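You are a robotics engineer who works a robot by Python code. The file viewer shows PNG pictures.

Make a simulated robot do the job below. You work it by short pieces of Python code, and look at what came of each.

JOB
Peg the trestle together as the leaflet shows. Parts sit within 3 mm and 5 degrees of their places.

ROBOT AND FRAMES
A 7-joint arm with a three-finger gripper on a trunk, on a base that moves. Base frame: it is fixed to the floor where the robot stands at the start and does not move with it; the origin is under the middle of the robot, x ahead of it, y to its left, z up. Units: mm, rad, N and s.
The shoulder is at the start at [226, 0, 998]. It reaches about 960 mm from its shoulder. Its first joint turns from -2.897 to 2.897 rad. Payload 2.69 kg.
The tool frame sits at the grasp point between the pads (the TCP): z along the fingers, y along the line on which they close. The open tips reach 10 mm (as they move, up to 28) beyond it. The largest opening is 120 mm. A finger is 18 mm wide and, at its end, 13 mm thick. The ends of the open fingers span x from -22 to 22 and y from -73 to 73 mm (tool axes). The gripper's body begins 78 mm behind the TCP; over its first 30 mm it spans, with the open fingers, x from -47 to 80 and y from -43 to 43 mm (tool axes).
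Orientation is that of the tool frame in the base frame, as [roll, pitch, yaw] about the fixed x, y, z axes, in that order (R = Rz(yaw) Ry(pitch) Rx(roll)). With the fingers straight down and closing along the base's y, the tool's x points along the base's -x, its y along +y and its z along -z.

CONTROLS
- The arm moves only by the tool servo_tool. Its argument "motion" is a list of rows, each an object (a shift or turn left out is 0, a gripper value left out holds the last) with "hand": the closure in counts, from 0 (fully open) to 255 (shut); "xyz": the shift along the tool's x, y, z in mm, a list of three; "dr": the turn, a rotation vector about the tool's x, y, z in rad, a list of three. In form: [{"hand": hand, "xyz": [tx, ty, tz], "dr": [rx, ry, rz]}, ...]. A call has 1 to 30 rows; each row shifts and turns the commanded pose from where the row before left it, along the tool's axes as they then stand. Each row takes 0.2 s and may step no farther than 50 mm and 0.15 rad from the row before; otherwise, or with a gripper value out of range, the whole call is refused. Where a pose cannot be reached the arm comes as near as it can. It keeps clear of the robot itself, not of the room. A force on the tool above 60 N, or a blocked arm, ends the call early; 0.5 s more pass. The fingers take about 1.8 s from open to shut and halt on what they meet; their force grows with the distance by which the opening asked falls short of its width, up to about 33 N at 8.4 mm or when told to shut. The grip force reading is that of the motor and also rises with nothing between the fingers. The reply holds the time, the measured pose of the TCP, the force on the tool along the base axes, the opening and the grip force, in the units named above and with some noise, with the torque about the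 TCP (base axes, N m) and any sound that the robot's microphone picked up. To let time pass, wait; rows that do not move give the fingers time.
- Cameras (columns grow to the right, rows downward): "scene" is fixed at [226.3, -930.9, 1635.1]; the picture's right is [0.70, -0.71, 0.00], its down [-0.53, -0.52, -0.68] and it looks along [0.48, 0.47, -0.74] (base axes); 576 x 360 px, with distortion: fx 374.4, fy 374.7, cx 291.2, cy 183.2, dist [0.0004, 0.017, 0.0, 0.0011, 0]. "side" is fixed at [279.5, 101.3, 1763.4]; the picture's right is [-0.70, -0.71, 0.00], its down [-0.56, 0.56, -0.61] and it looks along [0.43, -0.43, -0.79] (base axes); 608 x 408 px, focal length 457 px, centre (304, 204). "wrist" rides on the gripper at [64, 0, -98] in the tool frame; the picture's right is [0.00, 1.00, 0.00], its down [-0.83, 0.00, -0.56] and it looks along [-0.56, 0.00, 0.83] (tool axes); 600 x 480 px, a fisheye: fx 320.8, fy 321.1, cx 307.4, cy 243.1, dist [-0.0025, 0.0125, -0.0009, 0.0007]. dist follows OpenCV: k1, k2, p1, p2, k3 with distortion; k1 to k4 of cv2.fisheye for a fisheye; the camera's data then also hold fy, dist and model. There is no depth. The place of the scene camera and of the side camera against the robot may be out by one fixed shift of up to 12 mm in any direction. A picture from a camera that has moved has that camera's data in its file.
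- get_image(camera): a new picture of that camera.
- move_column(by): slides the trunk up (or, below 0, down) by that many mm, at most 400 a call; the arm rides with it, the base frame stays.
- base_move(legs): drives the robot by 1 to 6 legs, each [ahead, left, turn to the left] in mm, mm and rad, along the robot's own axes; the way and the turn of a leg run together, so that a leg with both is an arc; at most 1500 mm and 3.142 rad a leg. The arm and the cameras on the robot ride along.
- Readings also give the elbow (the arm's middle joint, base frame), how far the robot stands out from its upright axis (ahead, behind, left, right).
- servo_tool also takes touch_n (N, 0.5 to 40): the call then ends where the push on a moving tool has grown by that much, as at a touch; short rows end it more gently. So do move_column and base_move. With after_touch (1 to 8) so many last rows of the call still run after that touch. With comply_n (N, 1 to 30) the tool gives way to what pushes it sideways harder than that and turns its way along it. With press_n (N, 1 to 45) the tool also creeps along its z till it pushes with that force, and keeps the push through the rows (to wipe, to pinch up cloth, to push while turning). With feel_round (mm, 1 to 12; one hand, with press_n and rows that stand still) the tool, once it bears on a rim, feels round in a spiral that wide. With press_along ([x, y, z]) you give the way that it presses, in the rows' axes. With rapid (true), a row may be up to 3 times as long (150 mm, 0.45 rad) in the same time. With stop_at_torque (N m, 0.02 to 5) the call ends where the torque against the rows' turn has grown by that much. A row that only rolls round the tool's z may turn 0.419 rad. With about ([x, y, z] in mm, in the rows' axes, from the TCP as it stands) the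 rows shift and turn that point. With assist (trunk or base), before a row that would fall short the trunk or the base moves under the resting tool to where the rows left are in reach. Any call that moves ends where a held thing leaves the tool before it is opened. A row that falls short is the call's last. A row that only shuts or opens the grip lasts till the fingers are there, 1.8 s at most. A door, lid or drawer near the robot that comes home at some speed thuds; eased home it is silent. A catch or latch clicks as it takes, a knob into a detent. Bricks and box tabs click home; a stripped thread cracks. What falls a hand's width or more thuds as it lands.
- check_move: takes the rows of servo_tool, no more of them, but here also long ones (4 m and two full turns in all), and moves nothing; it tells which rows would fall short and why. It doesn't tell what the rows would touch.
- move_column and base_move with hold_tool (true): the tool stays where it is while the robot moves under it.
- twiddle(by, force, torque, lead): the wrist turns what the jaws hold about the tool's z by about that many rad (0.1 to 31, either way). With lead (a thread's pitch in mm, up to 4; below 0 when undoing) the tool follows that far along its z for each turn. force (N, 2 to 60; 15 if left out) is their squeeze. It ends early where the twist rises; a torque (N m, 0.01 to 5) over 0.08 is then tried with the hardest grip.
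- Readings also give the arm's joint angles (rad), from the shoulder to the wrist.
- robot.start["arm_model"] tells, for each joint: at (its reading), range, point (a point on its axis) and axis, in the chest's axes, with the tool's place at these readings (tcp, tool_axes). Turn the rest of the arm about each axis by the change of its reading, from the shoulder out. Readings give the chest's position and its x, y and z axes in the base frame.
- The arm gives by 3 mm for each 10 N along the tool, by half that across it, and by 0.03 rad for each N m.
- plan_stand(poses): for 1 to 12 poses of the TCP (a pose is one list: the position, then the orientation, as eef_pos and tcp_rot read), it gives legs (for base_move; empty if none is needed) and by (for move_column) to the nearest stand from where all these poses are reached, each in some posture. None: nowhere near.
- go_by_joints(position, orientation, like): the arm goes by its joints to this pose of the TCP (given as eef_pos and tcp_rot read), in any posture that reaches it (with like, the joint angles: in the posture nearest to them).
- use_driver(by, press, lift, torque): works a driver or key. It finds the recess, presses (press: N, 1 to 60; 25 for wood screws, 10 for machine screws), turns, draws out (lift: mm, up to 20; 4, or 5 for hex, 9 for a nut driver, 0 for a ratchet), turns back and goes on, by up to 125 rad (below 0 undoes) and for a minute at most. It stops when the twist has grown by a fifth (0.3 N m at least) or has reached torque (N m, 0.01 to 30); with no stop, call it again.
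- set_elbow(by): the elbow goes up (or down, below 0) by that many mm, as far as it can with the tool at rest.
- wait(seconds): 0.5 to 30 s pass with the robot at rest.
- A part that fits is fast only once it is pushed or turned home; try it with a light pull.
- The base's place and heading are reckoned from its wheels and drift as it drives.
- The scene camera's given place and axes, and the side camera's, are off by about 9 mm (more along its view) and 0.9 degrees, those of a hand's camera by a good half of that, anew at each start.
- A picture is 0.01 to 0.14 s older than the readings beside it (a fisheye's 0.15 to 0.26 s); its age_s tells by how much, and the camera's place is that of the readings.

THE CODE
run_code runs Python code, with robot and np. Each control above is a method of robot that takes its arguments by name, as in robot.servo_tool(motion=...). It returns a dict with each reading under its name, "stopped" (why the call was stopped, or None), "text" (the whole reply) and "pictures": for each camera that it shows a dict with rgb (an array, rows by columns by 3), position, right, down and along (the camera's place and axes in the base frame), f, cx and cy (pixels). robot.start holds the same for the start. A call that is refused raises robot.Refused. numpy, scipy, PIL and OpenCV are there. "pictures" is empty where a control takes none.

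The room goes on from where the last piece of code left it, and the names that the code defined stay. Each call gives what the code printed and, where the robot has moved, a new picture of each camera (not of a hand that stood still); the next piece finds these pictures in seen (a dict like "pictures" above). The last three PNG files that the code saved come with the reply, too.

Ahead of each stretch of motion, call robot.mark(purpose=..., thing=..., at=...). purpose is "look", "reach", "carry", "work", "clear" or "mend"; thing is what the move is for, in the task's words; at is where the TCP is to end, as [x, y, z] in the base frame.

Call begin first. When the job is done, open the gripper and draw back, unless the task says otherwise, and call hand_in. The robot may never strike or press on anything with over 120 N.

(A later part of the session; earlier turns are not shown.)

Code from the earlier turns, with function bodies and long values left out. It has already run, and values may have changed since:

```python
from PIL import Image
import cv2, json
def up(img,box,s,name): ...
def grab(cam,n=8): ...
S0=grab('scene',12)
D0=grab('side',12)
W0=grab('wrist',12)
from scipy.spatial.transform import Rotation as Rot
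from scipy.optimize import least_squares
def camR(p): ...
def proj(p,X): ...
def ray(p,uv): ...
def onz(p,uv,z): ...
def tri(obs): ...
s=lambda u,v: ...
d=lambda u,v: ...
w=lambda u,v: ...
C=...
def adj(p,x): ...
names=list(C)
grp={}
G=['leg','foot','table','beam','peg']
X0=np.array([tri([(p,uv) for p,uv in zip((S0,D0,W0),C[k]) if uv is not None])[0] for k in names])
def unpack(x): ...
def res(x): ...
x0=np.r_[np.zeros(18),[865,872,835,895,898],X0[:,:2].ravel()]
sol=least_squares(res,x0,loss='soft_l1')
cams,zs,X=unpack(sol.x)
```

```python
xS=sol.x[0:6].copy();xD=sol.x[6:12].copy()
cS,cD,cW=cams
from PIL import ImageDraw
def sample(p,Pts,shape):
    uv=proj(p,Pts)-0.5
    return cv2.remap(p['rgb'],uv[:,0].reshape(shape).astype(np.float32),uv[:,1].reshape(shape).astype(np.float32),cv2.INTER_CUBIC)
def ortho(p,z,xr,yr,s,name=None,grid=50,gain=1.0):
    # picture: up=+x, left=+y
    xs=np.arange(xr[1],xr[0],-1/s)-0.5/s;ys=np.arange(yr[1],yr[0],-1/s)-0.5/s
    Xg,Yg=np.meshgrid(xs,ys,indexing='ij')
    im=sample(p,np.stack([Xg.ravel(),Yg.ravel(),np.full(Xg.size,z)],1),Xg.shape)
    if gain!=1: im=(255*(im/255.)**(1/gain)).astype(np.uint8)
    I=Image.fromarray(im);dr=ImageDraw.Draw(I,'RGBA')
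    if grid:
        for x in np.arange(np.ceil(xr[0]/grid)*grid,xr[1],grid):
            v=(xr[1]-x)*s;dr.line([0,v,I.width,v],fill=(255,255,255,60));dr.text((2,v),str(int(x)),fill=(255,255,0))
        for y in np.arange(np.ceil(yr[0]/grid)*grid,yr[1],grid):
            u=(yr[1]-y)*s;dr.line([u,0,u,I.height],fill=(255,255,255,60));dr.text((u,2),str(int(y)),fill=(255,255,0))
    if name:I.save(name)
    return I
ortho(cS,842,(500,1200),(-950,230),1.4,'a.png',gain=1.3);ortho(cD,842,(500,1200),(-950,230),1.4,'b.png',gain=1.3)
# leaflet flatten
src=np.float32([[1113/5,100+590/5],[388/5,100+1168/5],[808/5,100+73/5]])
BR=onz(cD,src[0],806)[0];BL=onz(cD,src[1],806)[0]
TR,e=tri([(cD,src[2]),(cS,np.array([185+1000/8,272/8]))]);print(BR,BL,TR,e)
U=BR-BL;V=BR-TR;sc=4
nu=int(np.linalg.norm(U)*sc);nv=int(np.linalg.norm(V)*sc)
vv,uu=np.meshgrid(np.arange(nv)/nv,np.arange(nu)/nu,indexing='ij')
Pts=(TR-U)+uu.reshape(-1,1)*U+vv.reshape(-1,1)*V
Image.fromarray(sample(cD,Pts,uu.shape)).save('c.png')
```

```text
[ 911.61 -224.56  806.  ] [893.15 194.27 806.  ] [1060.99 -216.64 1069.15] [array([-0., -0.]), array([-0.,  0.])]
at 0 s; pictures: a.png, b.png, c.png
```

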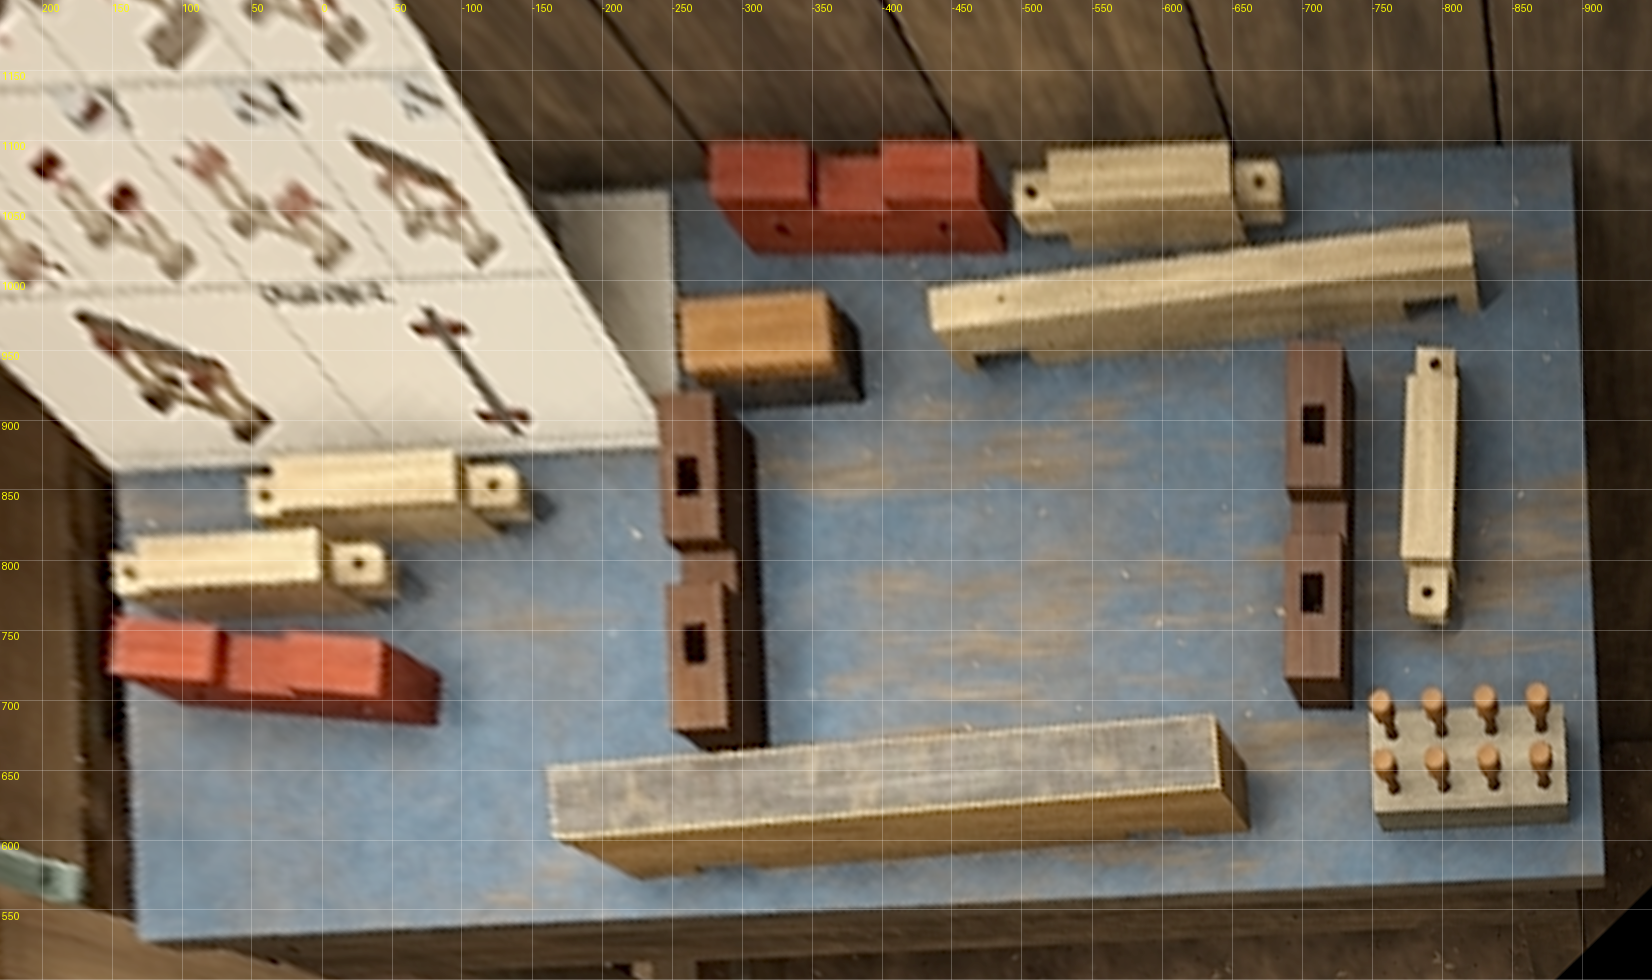

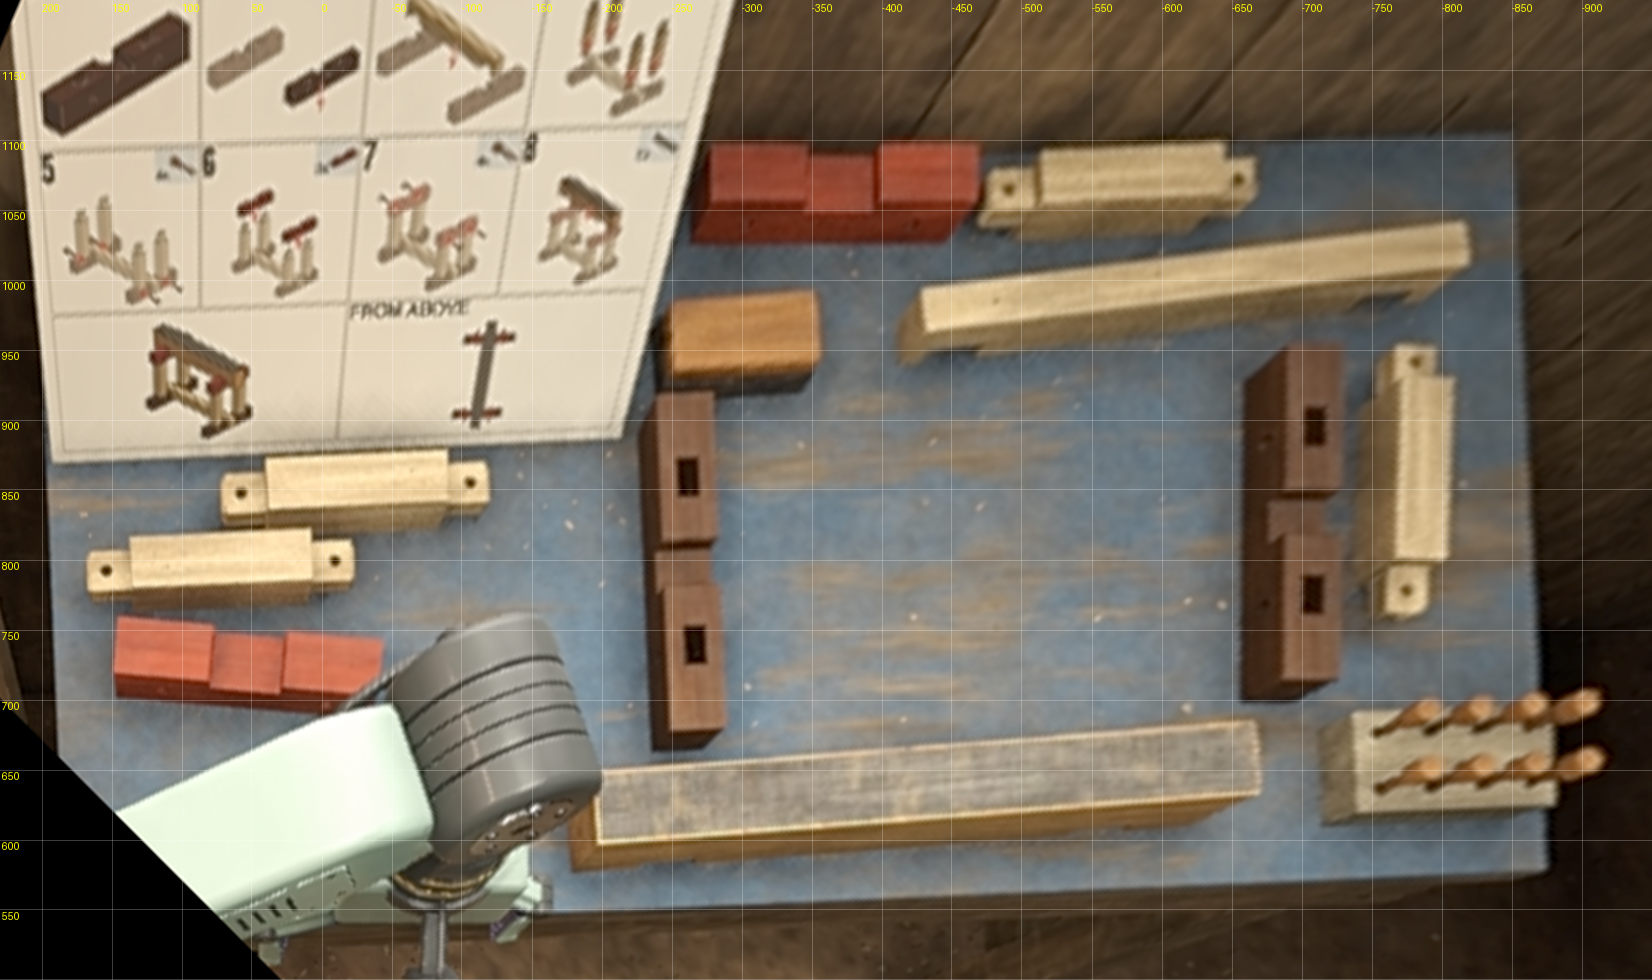

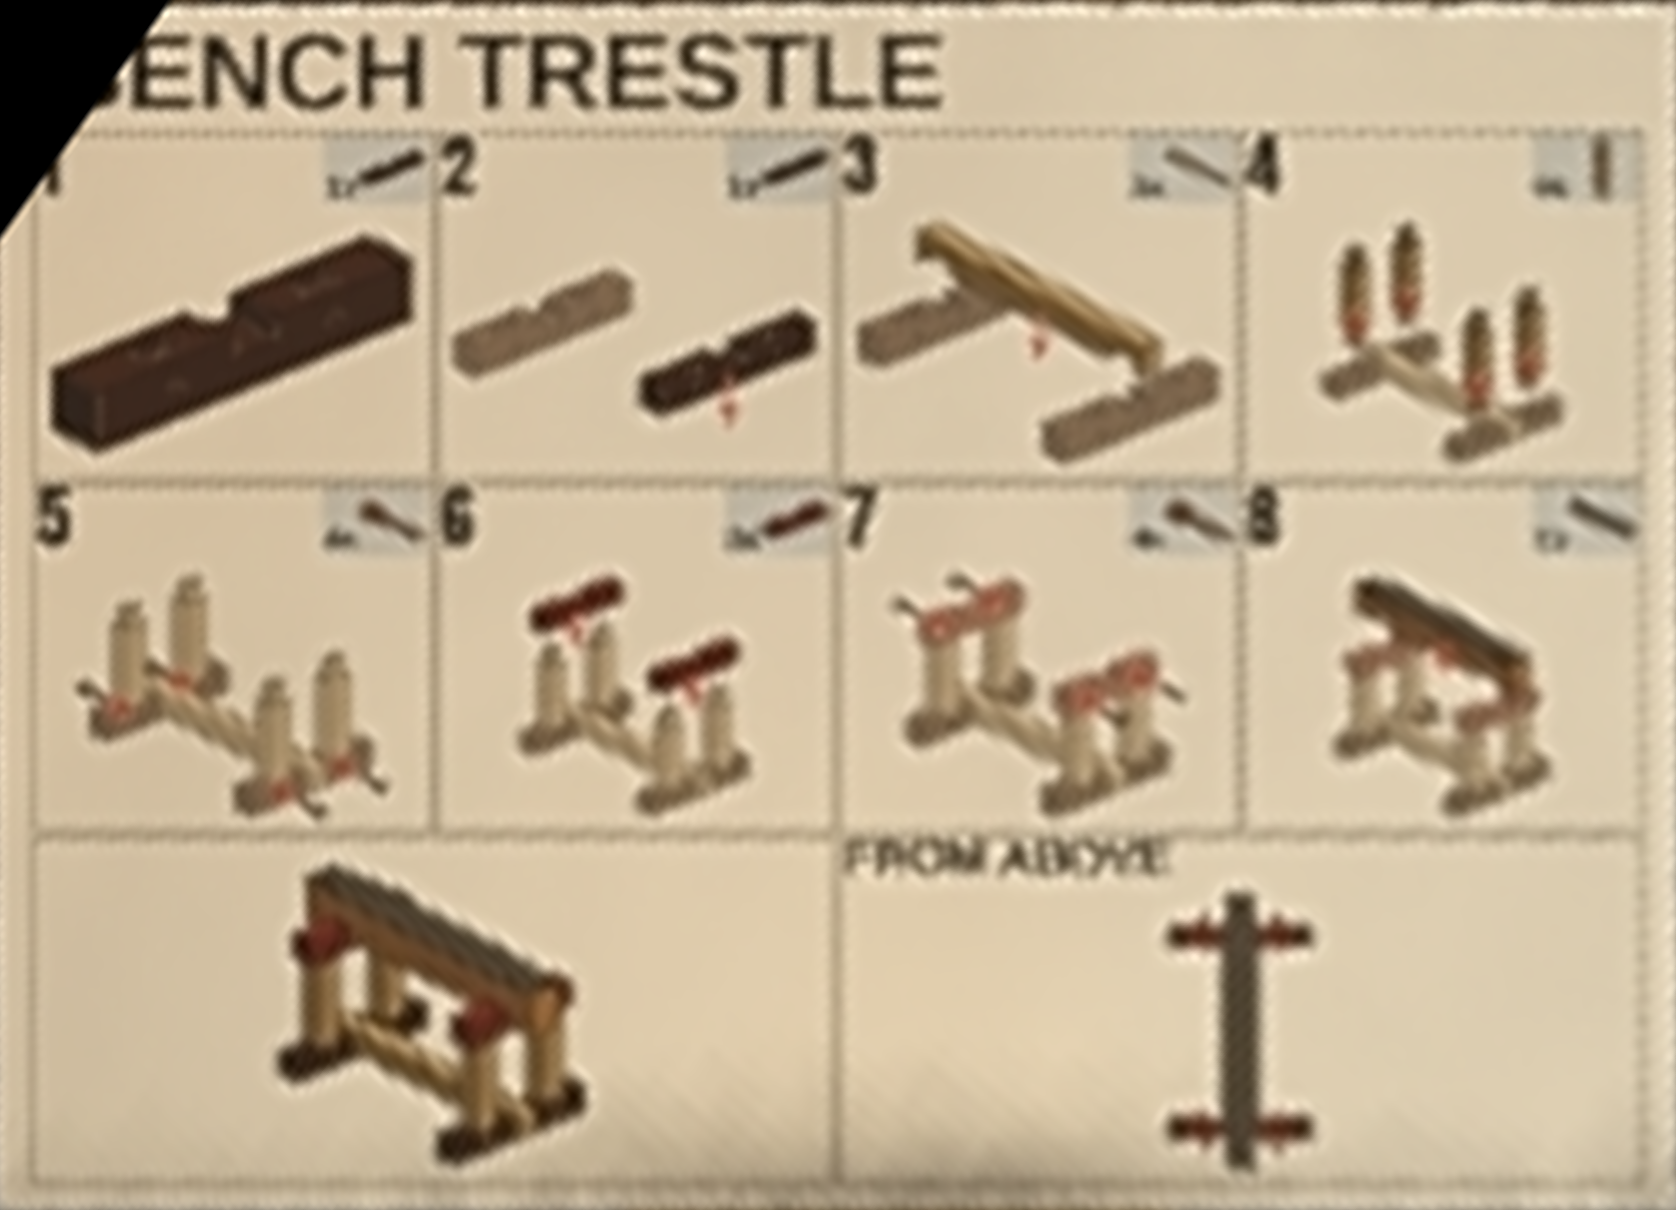

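```python
import time, os, sys
print(os.cpu_count())
lib=r'''
import numpy as np, cv2
from scipy.spatial.transform import Rotation as Rot
from scipy.ndimage import map_coordinates, gaussian_filter
def Tm(p=(0,0,0),R=None):
    T=np.eye(4);T[:3,3]=p
    if R is not None:T[:3,:3]=R
    return T
def Rx(a):return Rot.from_rotvec([a,0,0]).as_matrix()
def Ry(a):return Rot.from_rotvec([0,a,0]).as_matrix()
def Rz(a):return Rot.from_rotvec([0,0,a]).as_matrix()
def ap(T,X):return np.asarray(X,float)@T[:3,:3].T+T[:3,3]
inv=np.linalg.inv
def extr(prof,W):
    E=[];n=len(prof)
    for i in range(n):
        a=prof[i];b=prof[(i+1)%n]
        for y in(-W/2,W/2):E.append([[a[0],y,a[1]],[b[0],y,b[1]]])
        E.append([[a[0],-W/2,a[1]],[a[0],W/2,a[1]]])
    return E
def circ(c,u,v,r,n=12):
    c,u,v=map(np.array,(c,u,v));P=[c+r/np.cos(np.pi/n)**.5*(np.cos(t)*u+np.sin(t)*v) for t in np.arange(n+1)*2*np.pi/n]
    return [[P[i],P[i+1]] for i in range(n)]
def rect(cx,z,l,w):
    P=[[cx-l/2,-w/2,z],[cx+l/2,-w/2,z],[cx+l/2,w/2,z],[cx-l/2,w/2,z]]
    return [[P[i],P[(i+1)%4]] for i in range(4)]
def model(kind,D):
    # returns edges (n,2,3), boxes (lo,hi)
    if kind in('foot','head'):
        k=kind[0];L,W,H,NW,ND=[D[k+s] for s in('L','W','H','NW','ND')]
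        E=extr([(-L/2,0),(L/2,0),(L/2,H),(NW/2,H),(NW/2,H-ND),(-NW/2,H-ND),(-NW/2,H),(-L/2,H)],W)
        for s in(-1,1):
            E+=rect(s*D['MS'],H if k=='f' else 0,D['ML'],D['MW'])
            for t in(-1,1):E+=circ([s*D['MS'],t*W/2,D[k+'HZ']],[1,0,0],[0,0,1],D['HR'])
        B=[([-L/2,-W/2,0],[L/2,W/2,H-ND]),([-L/2,-W/2,0],[-NW/2,W/2,H]),([NW/2,-W/2,0],[L/2,W/2,H])]
    elif kind in('str','beam'):
        k=kind[0];L,W,H,NW,ND,S=[D[k+s] for s in('L','W','H','NW','ND','S')]
        a,b=S/2-NW/2,S/2+NW/2
        E=extr([(-L/2,0),(-b,0),(-b,ND),(-a,ND),(-a,0),(a,0),(a,ND),(b,ND),(b,0),(L/2,0),(L/2,H),(-L/2,H)],W)
        B=[([-L/2,-W/2,ND],[L/2,W/2,H]),([-L/2,-W/2,0],[-b,W/2,H]),([-a,-W/2,0],[a,W/2,H]),([b,-W/2,0],[L/2,W/2,H])]
    elif kind=='leg': # origin at centre, x along, z along the holes
        L,W,H,TL,TW,TT,HX=[D['l'+s] for s in('L','W','H','TL','TW','TT','HX')]
        E=extr([(-L/2,-H/2),(L/2,-H/2),(L/2,H/2),(-L/2,H/2)],W);B=[([-L/2,-W/2,-H/2],[L/2,W/2,H/2]),([-L/2-TL+2,-TW/2,-TT/2],[L/2+TL-2,TW/2,TT/2])]
        c=D['lC']
        for s in(-1,1):
            for z in(-TT/2,TT/2):
                E+=circ([s*HX,0,z],[1,0,0],[0,1,0],D['lHR'])
                for y in(-TW/2,TW/2):E.append([[s*L/2,y,z],[s*(L/2+TL-4),y,z]])
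            for z in(-TT/2+c,TT/2-c):E.append([[s*(L/2+TL),-TW/2+4,z],[s*(L/2+TL),TW/2-4,z]])
    elif kind=='table':
        L,W=D['tL'],D['tW'];E=rect(0,0,L,W);B=[([-L/2,-W/2,-25],[L/2,W/2,-0.3])]
    elif kind=='rack':
        L,W,H=D['rL'],D['rW'],D['rH'];E=extr([(-L/2,0),(L/2,0),(L/2,H),(-L/2,H)],W);B=[([-L/2,-W/2,0],[L/2,W/2,H])]
    elif kind=='block':
        L,W,H=100,58,36;E=[[[0,0,0],[0,0,0.01]]];B=[([-L/2,-W/2,0],[L/2,W/2,H])]
    return np.array(E,float),np.array(B,float)
def visible(X,c,parts,D,eps=0.25):
    v=np.ones(len(X),bool)
    for n,(kind,T) in parts.items():
        _,B=model(kind,D);Ti=inv(T);a=ap(Ti,X);d=ap(Ti,c)-a
        d[np.abs(d)<1e-9]=1e-9
        for lo,hi in B:
            t0=(lo+eps-a)/d;t1=(hi-eps-a)/d
            tn=np.minimum(t0,t1).max(1);tf=np.maximum(t0,t1).min(1)
            v&=~((tn<tf)&(tf>0)&(tn<1))
    return v
'''
open('lib.py','w').write(lib);exec(lib)
D=dict(fL=240,fW=40,fH=40,fNW=31,fND=12,fHZ=22,hL=190,hW=40,hH=42,hNW=51,hND=10,hHZ=18,MS=60,ML=29,MW=17,HR=4.5,
 sL=390,sW=30,sH=36,sNW=41,sND=12,sS=320,bL=460,bW=50,bH=58,bNW=41,bND=8,bS=320,lL=130,lW=36,lH=36,lTL=30,lTW=28,lTT=16,lHX=83,lHR=4.5,lC=1.5,tL=1090,tW=545,rL=140,rW=70,rH=30)
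ZT=804.
def flat(x,y,yaw,z=0):return Tm([x,y,ZT+z],Rz(np.radians(yaw)))
parts={'footL':('foot',flat(799,-263,2)),'footR':('foot',flat(835.5,-708.3,-0.8)),
'leg1':('leg',flat(803.5,71.8,92.2,18)),'leg2':('leg',flat(859.8,-25.9,92.2,18)),'leg3':('leg',flat(1079,-582.5,92.7,18)),'leg4':('leg',flat(868,-790.3,-2.1,18)),
'head1':('head',flat(732,53,85.5)),'head2':('head',flat(1077,-372,90)),'str':('str',flat(1003,-625,97)),'beam':('beam',flat(632,-418,94.5)),
'table':('table',flat(840,-360,92.6)),'rack':('rack',flat(660,-816,92)),'block':('block',flat(962,-303,93))}
def overlay(p,parts,box,s,name=None,only=None,gain=1.0,col=(0,255,255,200)):
    x0,y0,x1,y1=box
    im=np.asarray(p['rgb'])[y0:y1,x0:x1]
    if gain!=1: im=(255*(im/255.)**(1/gain)).astype(np.uint8)
    I=Image.fromarray(im).resize((int((x1-x0)*s),int((y1-y0)*s)),Image.BICUBIC);dr=ImageDraw.Draw(I,'RGBA')
    for n,(kind,T) in parts.items():
        if only is not None and n not in only:continue
        E,_=model(kind,D);Pl=[]
        for a,b in E:
            m=max(2,int(np.linalg.norm(b-a)/2));Pl.append(a+np.linspace(0,1,m)[:,None]*(b-a))
        X=ap(T,np.vstack(Pl));v=visible(X,p['position'],parts,D)&((X-p['position'])@p['along']>5)
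        uv=(proj(p,X)-[x0,y0])*s;i=0
        for Q in Pl:
            for j in range(i,i+len(Q)-1):
                if v[j] and v[j+1]:dr.line([*uv[j],*uv[j+1]],fill=col)
            i+=len(Q)
    if name:I.save(name)
    return I
overlay(cS,parts,(110,60,510,350),4,'a.png',gain=1.3);overlay(cD,parts,(70,60,490,408),3.6,'b.png',gain=1.3)
print('planks',onz(cD,[[420,262],[545,370],[432,246]],30))
print('table legs',onz(cD,[[406,283]],0),onz(cS,[[186,252],[156,239]],0))
print('cam box',proj(cD,cW['position']), (proj(cD,cW['position'])-[70,60])*3.6)
```

```text
2
planks [[  630.4   -954.58    30.  ]
 [   22.17  -906.88    30.  ]
 [  641.47 -1059.22    30.  ]]
table legs [[ 617.25 -846.16    0.  ]] [[584.97 117.01   0.  ]
 [524.05 289.44   0.  ]]
cam box [[290.34 368.31]] [[ 793.23 1109.9 ]]
at 0 s; pictures: a.png, b.png
```

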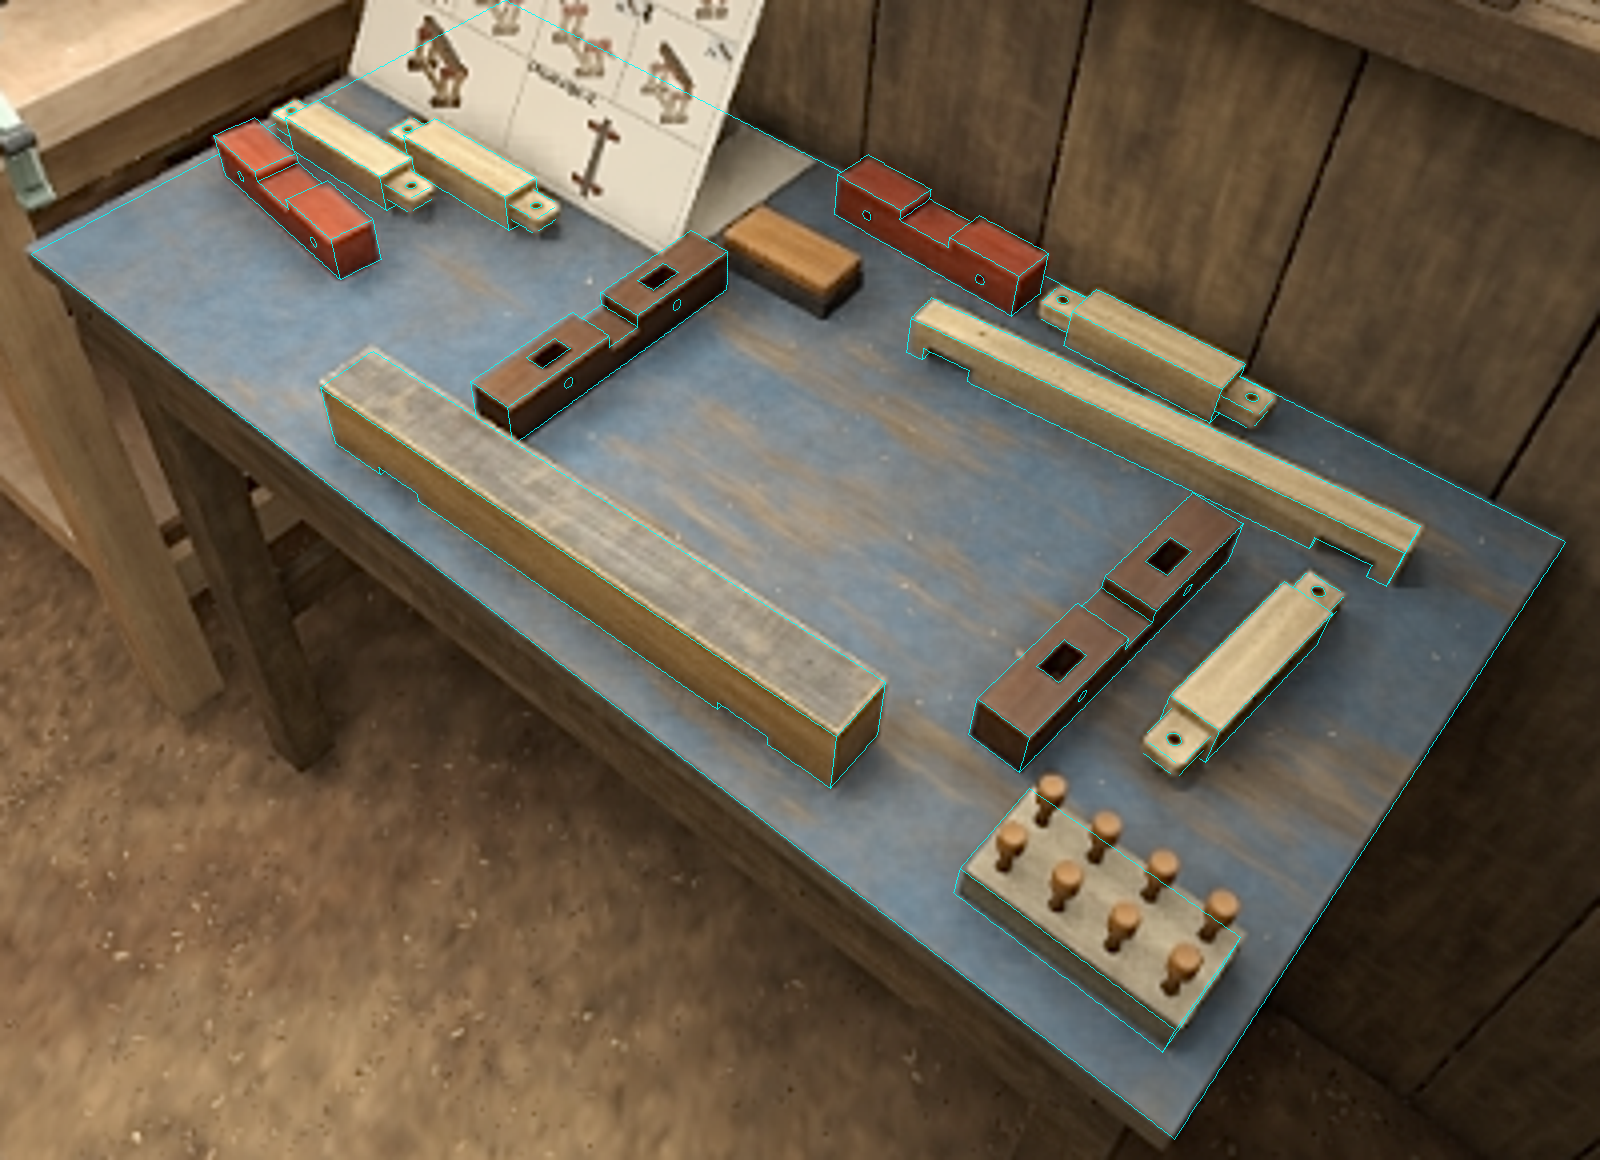

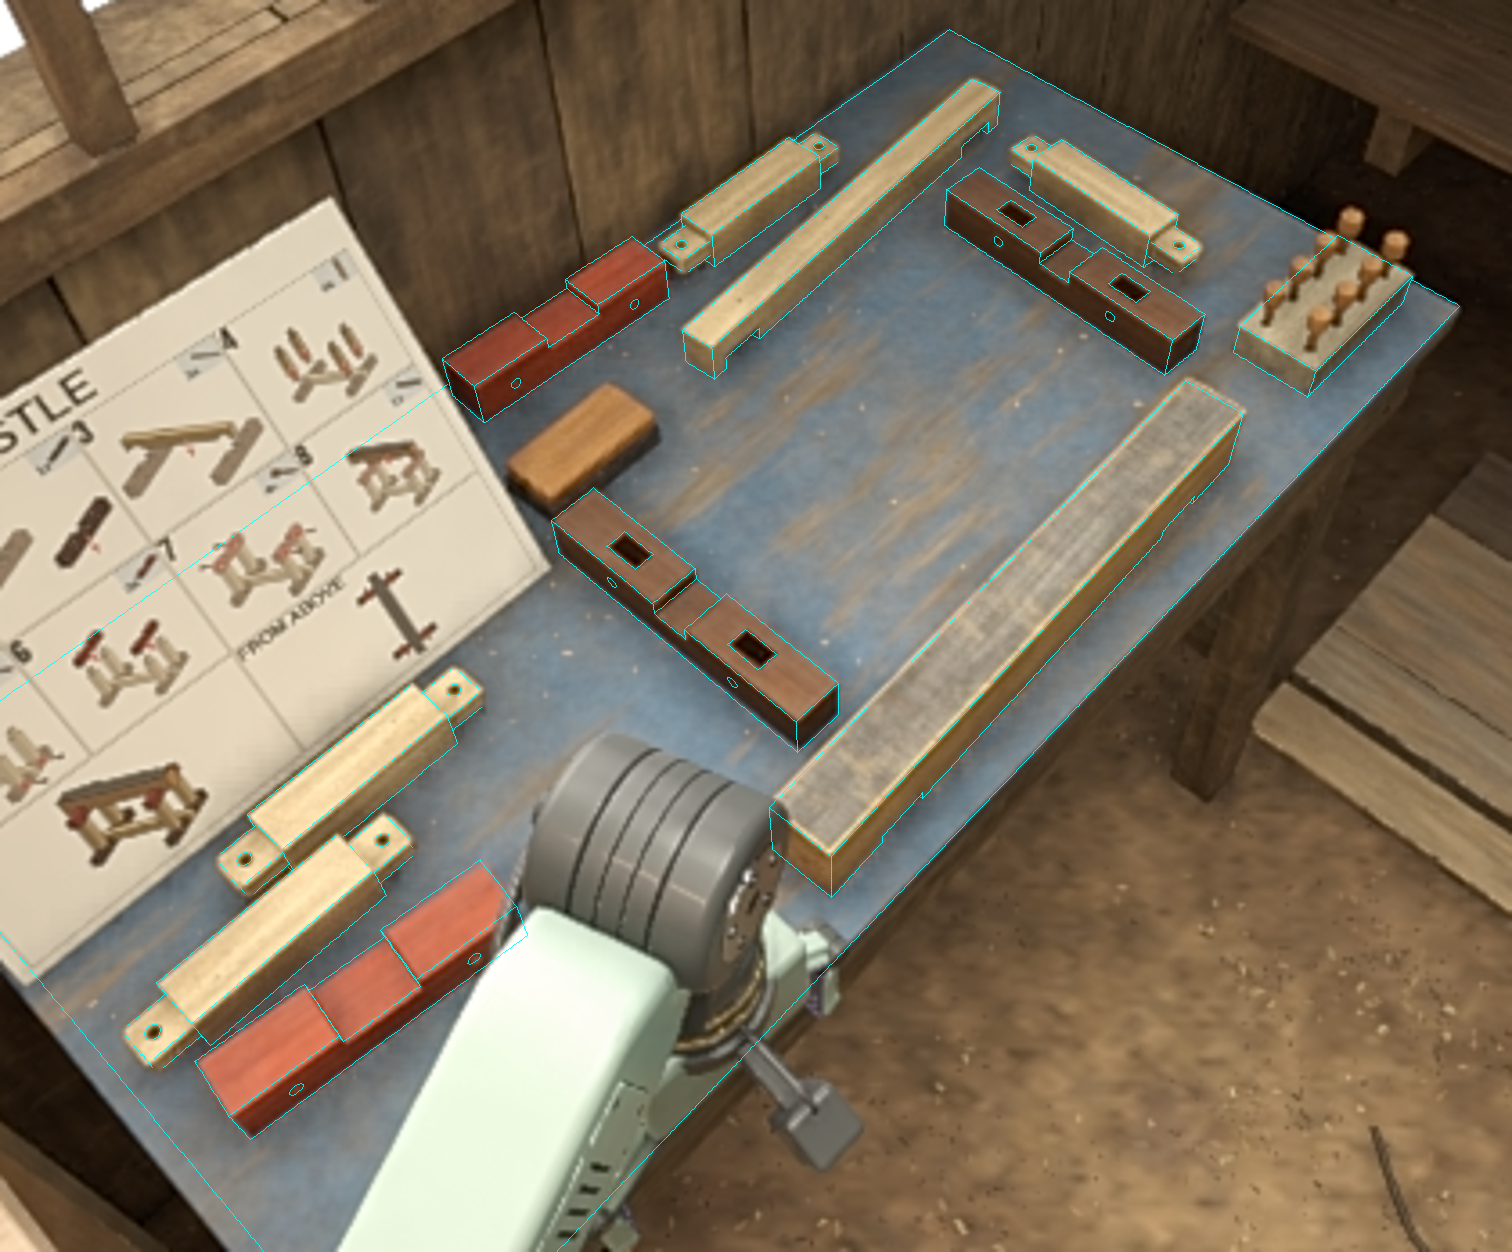

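```python
for i in range(4):
    r=robot.get_image(camera='wrist');p=r['pictures']['wrist'];print(r.keys(),p['position'],p['right']*1000,p['along']*1000,p['age_s'])
lib2=r'''
def lin(img,g=1.0):return (np.asarray(img,np.float32)/255.)**g
def edge_search(im,uv,nrm,rng,thr=0.012,sig=None):
    st=0.25;ts=np.arange(-rng-1,rng+1+1e-6,st);tan=np.stack([-nrm[:,1],nrm[:,0]],1)
    prof=0
    for o in(-0.8,0,0.8):
        Q=uv[:,None,:]+ts[None,:,None]*nrm[:,None,:]+o*tan[:,None,:]-0.5
        prof=prof+cv2.remap(im,Q[...,0].astype(np.float32),Q[...,1].astype(np.float32),cv2.INTER_CUBIC,borderMode=cv2.BORDER_REPLICATE)/3
    g=np.linalg.norm(prof[:,4:]-prof[:,:-4],axis=2);tg=ts[2:-2]
    pk=np.zeros_like(g,bool);pk[:,1:-1]=(g[:,1:-1]>=g[:,:-2])&(g[:,1:-1]>g[:,2:])
    sc=np.where(pk,g,0)*np.exp(-0.5*(tg/(sig or rng*0.7))**2)
    i=np.clip(sc.argmax(1),1,g.shape[1]-2);k=np.arange(len(uv))
    a,b,c=g[k,i-1],g[k,i],g[k,i+1]
    off=tg[i]+st*np.clip(0.5*(a-c)/np.minimum(a-2*b+c,-1e-9),-1,1)
    ok=(sc.max(1)>0)&(b>thr)&(np.abs(off)<rng)
    return off,b,ok
def T6(x):return Tm(x[:3],Rot.from_rotvec(x[3:6]).as_matrix())
def camT(p):return Tm(p['position'],camR(p))
def withT(p,T):
    q=dict(p);q['position']=T[:3,3].copy();q['right'],q['down'],q['along']=T[:3,:3].T;return q
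GAM=1.0
def associate(view,P,rng,step=2.5):
    cam=view['cam'](P);parts=view['parts'](P);out=[]
    im=view.setdefault('_im%g'%GAM,lin(cam['rgb'],GAM));h,w=im.shape[:2]
    for n,(kind,T) in parts.items():
        if kind=='block' or(view.get('use') is not None and n not in view['use']):continue
        E,_=model(kind,P);Ew=ap(T,E);ei=[];tt=[]
        ua=proj(cam,Ew[:,0]);ub=proj(cam,Ew[:,1]);Ls=np.linalg.norm(ua-ub,axis=1)
        for j,L in enumerate(Ls):
            Lm=np.linalg.norm(E[j,1]-E[j,0])
            if Lm<3.6: 
                if L>0.6:ei.append(j);tt.append(0.5)
                continue
            if L<3.5:continue
            m=int(np.clip(L/step,1,120));mg=min(0.45,1.7/L)
            ei+=[j]*m;tt+=list(mg+(1-2*mg)*(np.arange(m)+.5)/m)
        if not ei:continue
        ei=np.array(ei);tt=np.array(tt);dd=Ew[ei,1]-Ew[ei,0];X=Ew[ei,0]+tt[:,None]*dd
        uv=proj(cam,X);u2=proj(cam,X+dd/np.linalg.norm(dd,axis=1)[:,None]*0.2);t=u2-uv;t/=np.linalg.norm(t,axis=1)[:,None]+1e-12
        nr=np.stack([-t[:,1],t[:,0]],1)
        v=visible(X,cam['position'],parts,P)&((X-cam['position'])@cam['along']>10)&(uv[:,0]>4)&(uv[:,1]>4)&(uv[:,0]<w-4)&(uv[:,1]<h-4)
        if view.get('mask') is not None:
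            v&=~view['mask'][np.clip(uv[:,1].astype(int),0,h-1),np.clip(uv[:,0].astype(int),0,w-1)]
        if v.sum()==0:continue
        ei,tt,uv,nr=ei[v],tt[v],uv[v],nr[v]
        # drop points with another (parallel) edge very near
        dm=np.abs(((uv[:,None]-uv[None])*nr[:,None]).sum(2));dt=np.linalg.norm(uv[:,None]-uv[None],axis=2)
        par=np.abs(nr@nr.T)>0.9;Lm=np.linalg.norm(E[ei,1]-E[ei,0],axis=1)
        clash=((dt<2.6)&(dm<1.8)&par&(ei[:,None]!=ei[None])&(Lm[:,None]>3.6)&(Lm[None]>3.6)).any(1)
        off,g,ok=edge_search(im,uv,nr,rng);ok&=~clash
        wt=np.minimum(1,g/0.06)**0.75*np.where(Lm<3.6,0.5,1)*view.get('w',1)*(0.4 if kind=='table' else 1)
        if ok.sum():out.append((n,kind,ei[ok],tt[ok],(uv+off[:,None]*nr)[ok],nr[ok],wt[ok]))
    return out
def vres(view,P,A,cache):
    cam=view['cam'](P);parts=view['parts'](P);r=[]
    for n,kind,ei,tt,tg,nr,wt in A:
        if kind not in cache:cache[kind]=model(kind,P)[0]
        E=cache[kind];X=ap(parts[n][1],E[ei,0]+tt[:,None]*(E[ei,1]-E[ei,0]))
        r.append(((proj(cam,X)-tg)*nr).sum(1))
    return np.concatenate(r) if r else np.zeros(0)
def fit(views,P,free,rngs=(3,2,1.5,1.2),prior=None,sig=0.5,verbose=True,extra=None):
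    P={k:(np.array(v,float) if np.ndim(v) else float(v)) for k,v in P.items()}
    P0=dict(P);P0.update(prior or {})
    idx=[(k,i,s) for k,sg in free.items() for i,s in enumerate(np.broadcast_to(np.atleast_1d(sg),np.atleast_1d(P[k]).shape)) if s>0]
    S=np.array([s for _,_,s in idx]);get=lambda Q:np.array([np.atleast_1d(Q[k])[i] for k,i,_ in idx],float)
    def put(x):
        Q=dict(P)
        for k in free:
            if np.ndim(Q[k]):Q[k]=Q[k].copy()
        for (k,i,_),v in zip(idx,x):
            if np.ndim(Q[k]):Q[k][i]=v
            else:Q[k]=v
        return Q
    x=get(P);xp=get(P0)
    for rng in rngs:
        As=[associate(v,put(x),rng) for v in views]
        W=np.concatenate([a[6] for A in As for a in A])
        def f(x):
            Q=put(x);c={};return np.concatenate([vres(v,Q,A,c) for v,A in zip(views,As)])
        r0=f(x);J=np.zeros((len(r0),len(x)))
        for j in range(len(x)):
            h=min(S[j]*1e-2,1e-2);x2=x.copy();x2[j]+=h;J[:,j]=(f(x2)-r0)/h*S[j]
        if extra is not None:
            e0=np.asarray(extra(put(x)));Je=np.zeros((len(e0),len(x)))
            for j in range(len(x)):
                h=min(S[j]*1e-2,1e-2);x2=x.copy();x2[j]+=h;Je[:,j]=(np.asarray(extra(put(x2)))-e0)/h*S[j]
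        dx=np.zeros(len(x));c=max(0.3,rng*0.25)
        for it in range(12):
            r=r0+J@dx;w=(W/sig)**2/(1+(r/c)**2)
            H=J.T@(J*w[:,None])+np.eye(len(x));b=J.T@(w*r0)+(x-xp)/S
            if extra is not None:H=H+Je.T@Je;b=b+Je.T@e0
            dx=-np.linalg.solve(H,b)
        x=x+dx*S
    Q=put(x);sd=np.sqrt(np.diag(np.linalg.inv(H)))*S
    if verbose:
        print('n',[sum(len(a[2]) for a in A) for A in As],'mad',[round(float(np.median(np.abs(vres(v,Q,A,{})))),2) if A else None for v,A in zip(views,As)])
    Q['_sd']=0.;fit.sd={k:np.array([s for (kk,_,_),s in zip(idx,sd) if kk==k]) for k in free}
    return Q
def gmask(img,grow=4):
    hsv=cv2.cvtColor(cv2.GaussianBlur(np.asarray(img),(0,0),1.2),cv2.COLOR_RGB2HSV).astype(int);H,S_,V=hsv[...,0],hsv[...,1],hsv[...,2]
    m=((H>33)&(H<85)&(S_>25))|((H>118)&(H<160)&(S_>50))
    m=cv2.morphologyEx(m.astype(np.uint8),cv2.MORPH_OPEN,np.ones((5,5),np.uint8))
    m=cv2.morphologyEx(m,cv2.MORPH_CLOSE,np.ones((9,9),np.uint8))
    return cv2.dilate(m,np.ones((2*grow+1,2*grow+1),np.uint8))>0
'''
open('lib2.py','w').write(lib2);exec(lib2)
P=dict(D);P['ZT']=804.
init={'footL':(799,-263,2),'footR':(835.5,-708.3,-0.8),'leg1':(803.5,71.8,92.2),'leg2':(859.8,-25.9,92.2),'leg3':(1079,-582.5,92.7),'leg4':(868,-790.3,-2.1),
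'head1':(732,53,85.5),'head2':(1077,-372,90),'str':(1003,-625,97),'beam':(632,-418,94.5),'table':(840,-360,92.6),'rack':(660,-816,92),'block':(962,-303,93)}
kinds={n:k for n,(k,_) in parts.items()}
for n,v in init.items():P[n+'0']=np.array(v,float)
def lay(P,n,key=None):
    x,y,a=P[key or n+'0'];return (kinds[n],Tm([x,y,P['ZT']+(P['lH']/2 if kinds[n]=='leg' else 0)],Rz(np.radians(a))))
def parts0(P):return {n:lay(P,n) for n in kinds}
P['cS']=xS.copy();P['cD']=xD.copy()
dT=inv(camT(W0))@camT(cW);P['cW']=np.r_[dT[:3,3],Rot.from_matrix(dT[:3,:3]).as_rotvec()]
vS0=dict(cam=lambda P:adj(S0,P['cS']),parts=parts0,mask=gmask(S0['rgb'],2))
mD=gmask(D0['rgb'],2);mD[262:,205:302]=True
vD0=dict(cam=lambda P:adj(D0,P['cD']),parts=parts0,mask=mD)
vW0=dict(cam=lambda P:withT(W0,camT(W0)@T6(P['cW'])),parts=parts0,mask=gmask(W0['rgb']))
free={n+'0':[10,10,3] for n in kinds if n!='block'};free.update({k:3 for k in D});free['ZT']=20;free['tL']=free['tW']=20
free['cS']=[8,8,8,.01,.01,.01];free['cD']=[8,8,8,.01,.01,.01];free['cW']=[3,3,3,.005,.005,.005]
t=time.time()
P1=fit([vS0,vD0,vW0],P,free,rngs=(2.5,2,1.5,1.2,1),prior={'cS':np.zeros(6),'cD':np.zeros(6),'cW':np.zeros(6)})
print(time.time()-t)
print({k:round(P1[k],1) for k in list(D)+['ZT']})
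for k in free:
    if np.ndim(P1[k]):print(k,P1[k]*([1,1,1,57.3,57.3,57.3] if k[0]=='c' else 1),fit.sd[k])
```

```text
dict_keys(['stopped', 'text', 'taken', 'pictures']) [ 431.9  -16.  1126.9] [  -3.2 1000.     0.2] [ 555.5    1.9 -831.5] 0.202
dict_keys(['stopped', 'text', 'taken', 'pictures']) [ 431.9  -16.  1126.9] [  -3.2 1000.     0.2] [ 555.5    1.9 -831.5] 0.202
dict_keys(['stopped', 'text', 'taken', 'pictures']) [ 431.9  -16.  1126.9] [  -3.2 1000.     0.2] [ 555.5    1.9 -831.5] 0.202
dict_keys(['stopped', 'text', 'taken', 'pictures']) [ 431.9  -16.  1126.9] [  -3.2 1000.     0.2] [ 555.5    1.9 -831.5] 0.202
n [1513, 1659, 1355] mad [0.07, 0.09, 0.16]
6.268402576446533
{'fL': np.float64(239.2), 'fW': np.float64(40.1), 'fH': np.float64(39.1), 'fNW': np.float64(31.5), 'fND': np.float64(14.0), 'fHZ': np.float64(22.6), 'hL': np.float64(190.1), 'hW': np.float64(40.3), 'hH': np.float64(38.9), 'hNW': np.float64(50.9), 'hND': np.float64(9.8), 'hHZ': np.float64(18.5), 'MS': np.float64(59.8), 'ML': np.float64(28.2), 'MW': np.float64(15.9), 'HR': np.float64(3.9), 'sL': np.float64(390.0), 'sW': np.float64(30.8), 'sH': np.float64(35.0), 'sNW': np.float64(40.3), 'sND': np.float64(14.1), 'sS': np.float64(320.4), 'bL': np.float64(460.0), 'bW': np.float64(51.5), 'bH': np.float64(62.3), 'bNW': np.float64(41.0), 'bND': np.float64(11.2), 'bS': np.float64(320.0), 'lL': np.float64(129.5), 'lW': np.float64(36.3), 'lH': np.float64(34.8), 'lTL': np.float64(32.3), 'lTW': np.float64(28.6), 'lTT': np.float64(15.0), 'lHX': np.float64(83.0), 'lHR': np.float64(3.9), 'lC': np.float64(2.8), 'tL': np.float64(1088.5), 'tW': np.float64(547.1), 'rL': np.float64(141.6), 'rW': np.float64(72.1), 'rH': np.float64(29.6), 'ZT': np.float64(804.7)}
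footL0 [ 799.77 -264.56    2.42] [2.05 2.05 0.19]
footR0 [ 835.2  -707.02   -0.56] [2.51 2.47 0.2 ]
leg10 [804.59  71.02  92.38] [2.27 2.24 0.2 ]
leg20 [861.02 -26.77  92.59] [2.22 2.2  0.21]
leg30 [1080.08 -581.76   92.63] [2.63 2.65 0.27]
leg40 [ 868.38 -789.26   -1.94] [2.69 2.63 0.26]
head10 [732.23  51.79  84.97] [2.19 2.17 0.19]
head20 [1076.9  -373.4    90.01] [2.45 2.46 0.24]
str0 [1005.34 -625.36   97.01] [2.57 2.58 0.19]
beam0 [ 632.76 -417.88   94.38] [2.03 2.03 0.18]
table0 [ 842.06 -357.83   92.47] [2.14 2.15 0.18]
rack0 [ 663.2  -816.56   92.48] [2.63 2.59 0.26]
cS [  2.96   4.48 -19.16  -0.95   0.32  -0.79] [3.12 3.11 3.15 0.   0.   0.  ]
cD [-2.77  5.33 10.68  0.5   0.23 -0.08] [2.6  2.58 3.22 0.   0.   0.  ]
cW [-1.25 -0.32 -1.63  0.06 -0.3  -0.33] [2.12 2.33 2.47 0.   0.   0.  ]
at 0 s; pictures: none, as the robot has not moved
```

```python
P=P1
D={k:P[k] for k in D};ZT=P['ZT']
cS=adj(S0,P['cS']);cD=adj(D0,P['cD']);cW=vW0['cam'](P)
def gam(im,g):return (255*(np.asarray(im)/255.)**(1/g)).astype(np.uint8)
def crop(p,box,s,g=1.0):
    x0,y0,x1,y1=box
    return Image.fromarray(gam(p['rgb'][y0:y1,x0:x1],g)).resize((int((x1-x0)*s),int((y1-y0)*s)),Image.BICUBIC)
def hcat(ims,name):
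    W=sum(i.width for i in ims);H=max(i.height for i in ims);I=Image.new('RGB',(W,H));x=0
    for i in ims:I.paste(i,(x,0));x+=i.width
    I.save(name)
hcat([crop(S0,(345,245,430,330),10,1.2),crop(D0,(405,108,470,175),12,1.2)],'a.png')
hcat([crop(W0,(230,310,340,385),8,0.8),crop(W0,(100,270,200,400),6,1.6)],'b.png')
overlay(cW,parts0(P),(0,140,480,440),3.4,'c.png')
a=lambda u,v:np.array([345+u/10,245+v/10])
```

```text
at 0 s; pictures: a.png, b.png, c.png
```

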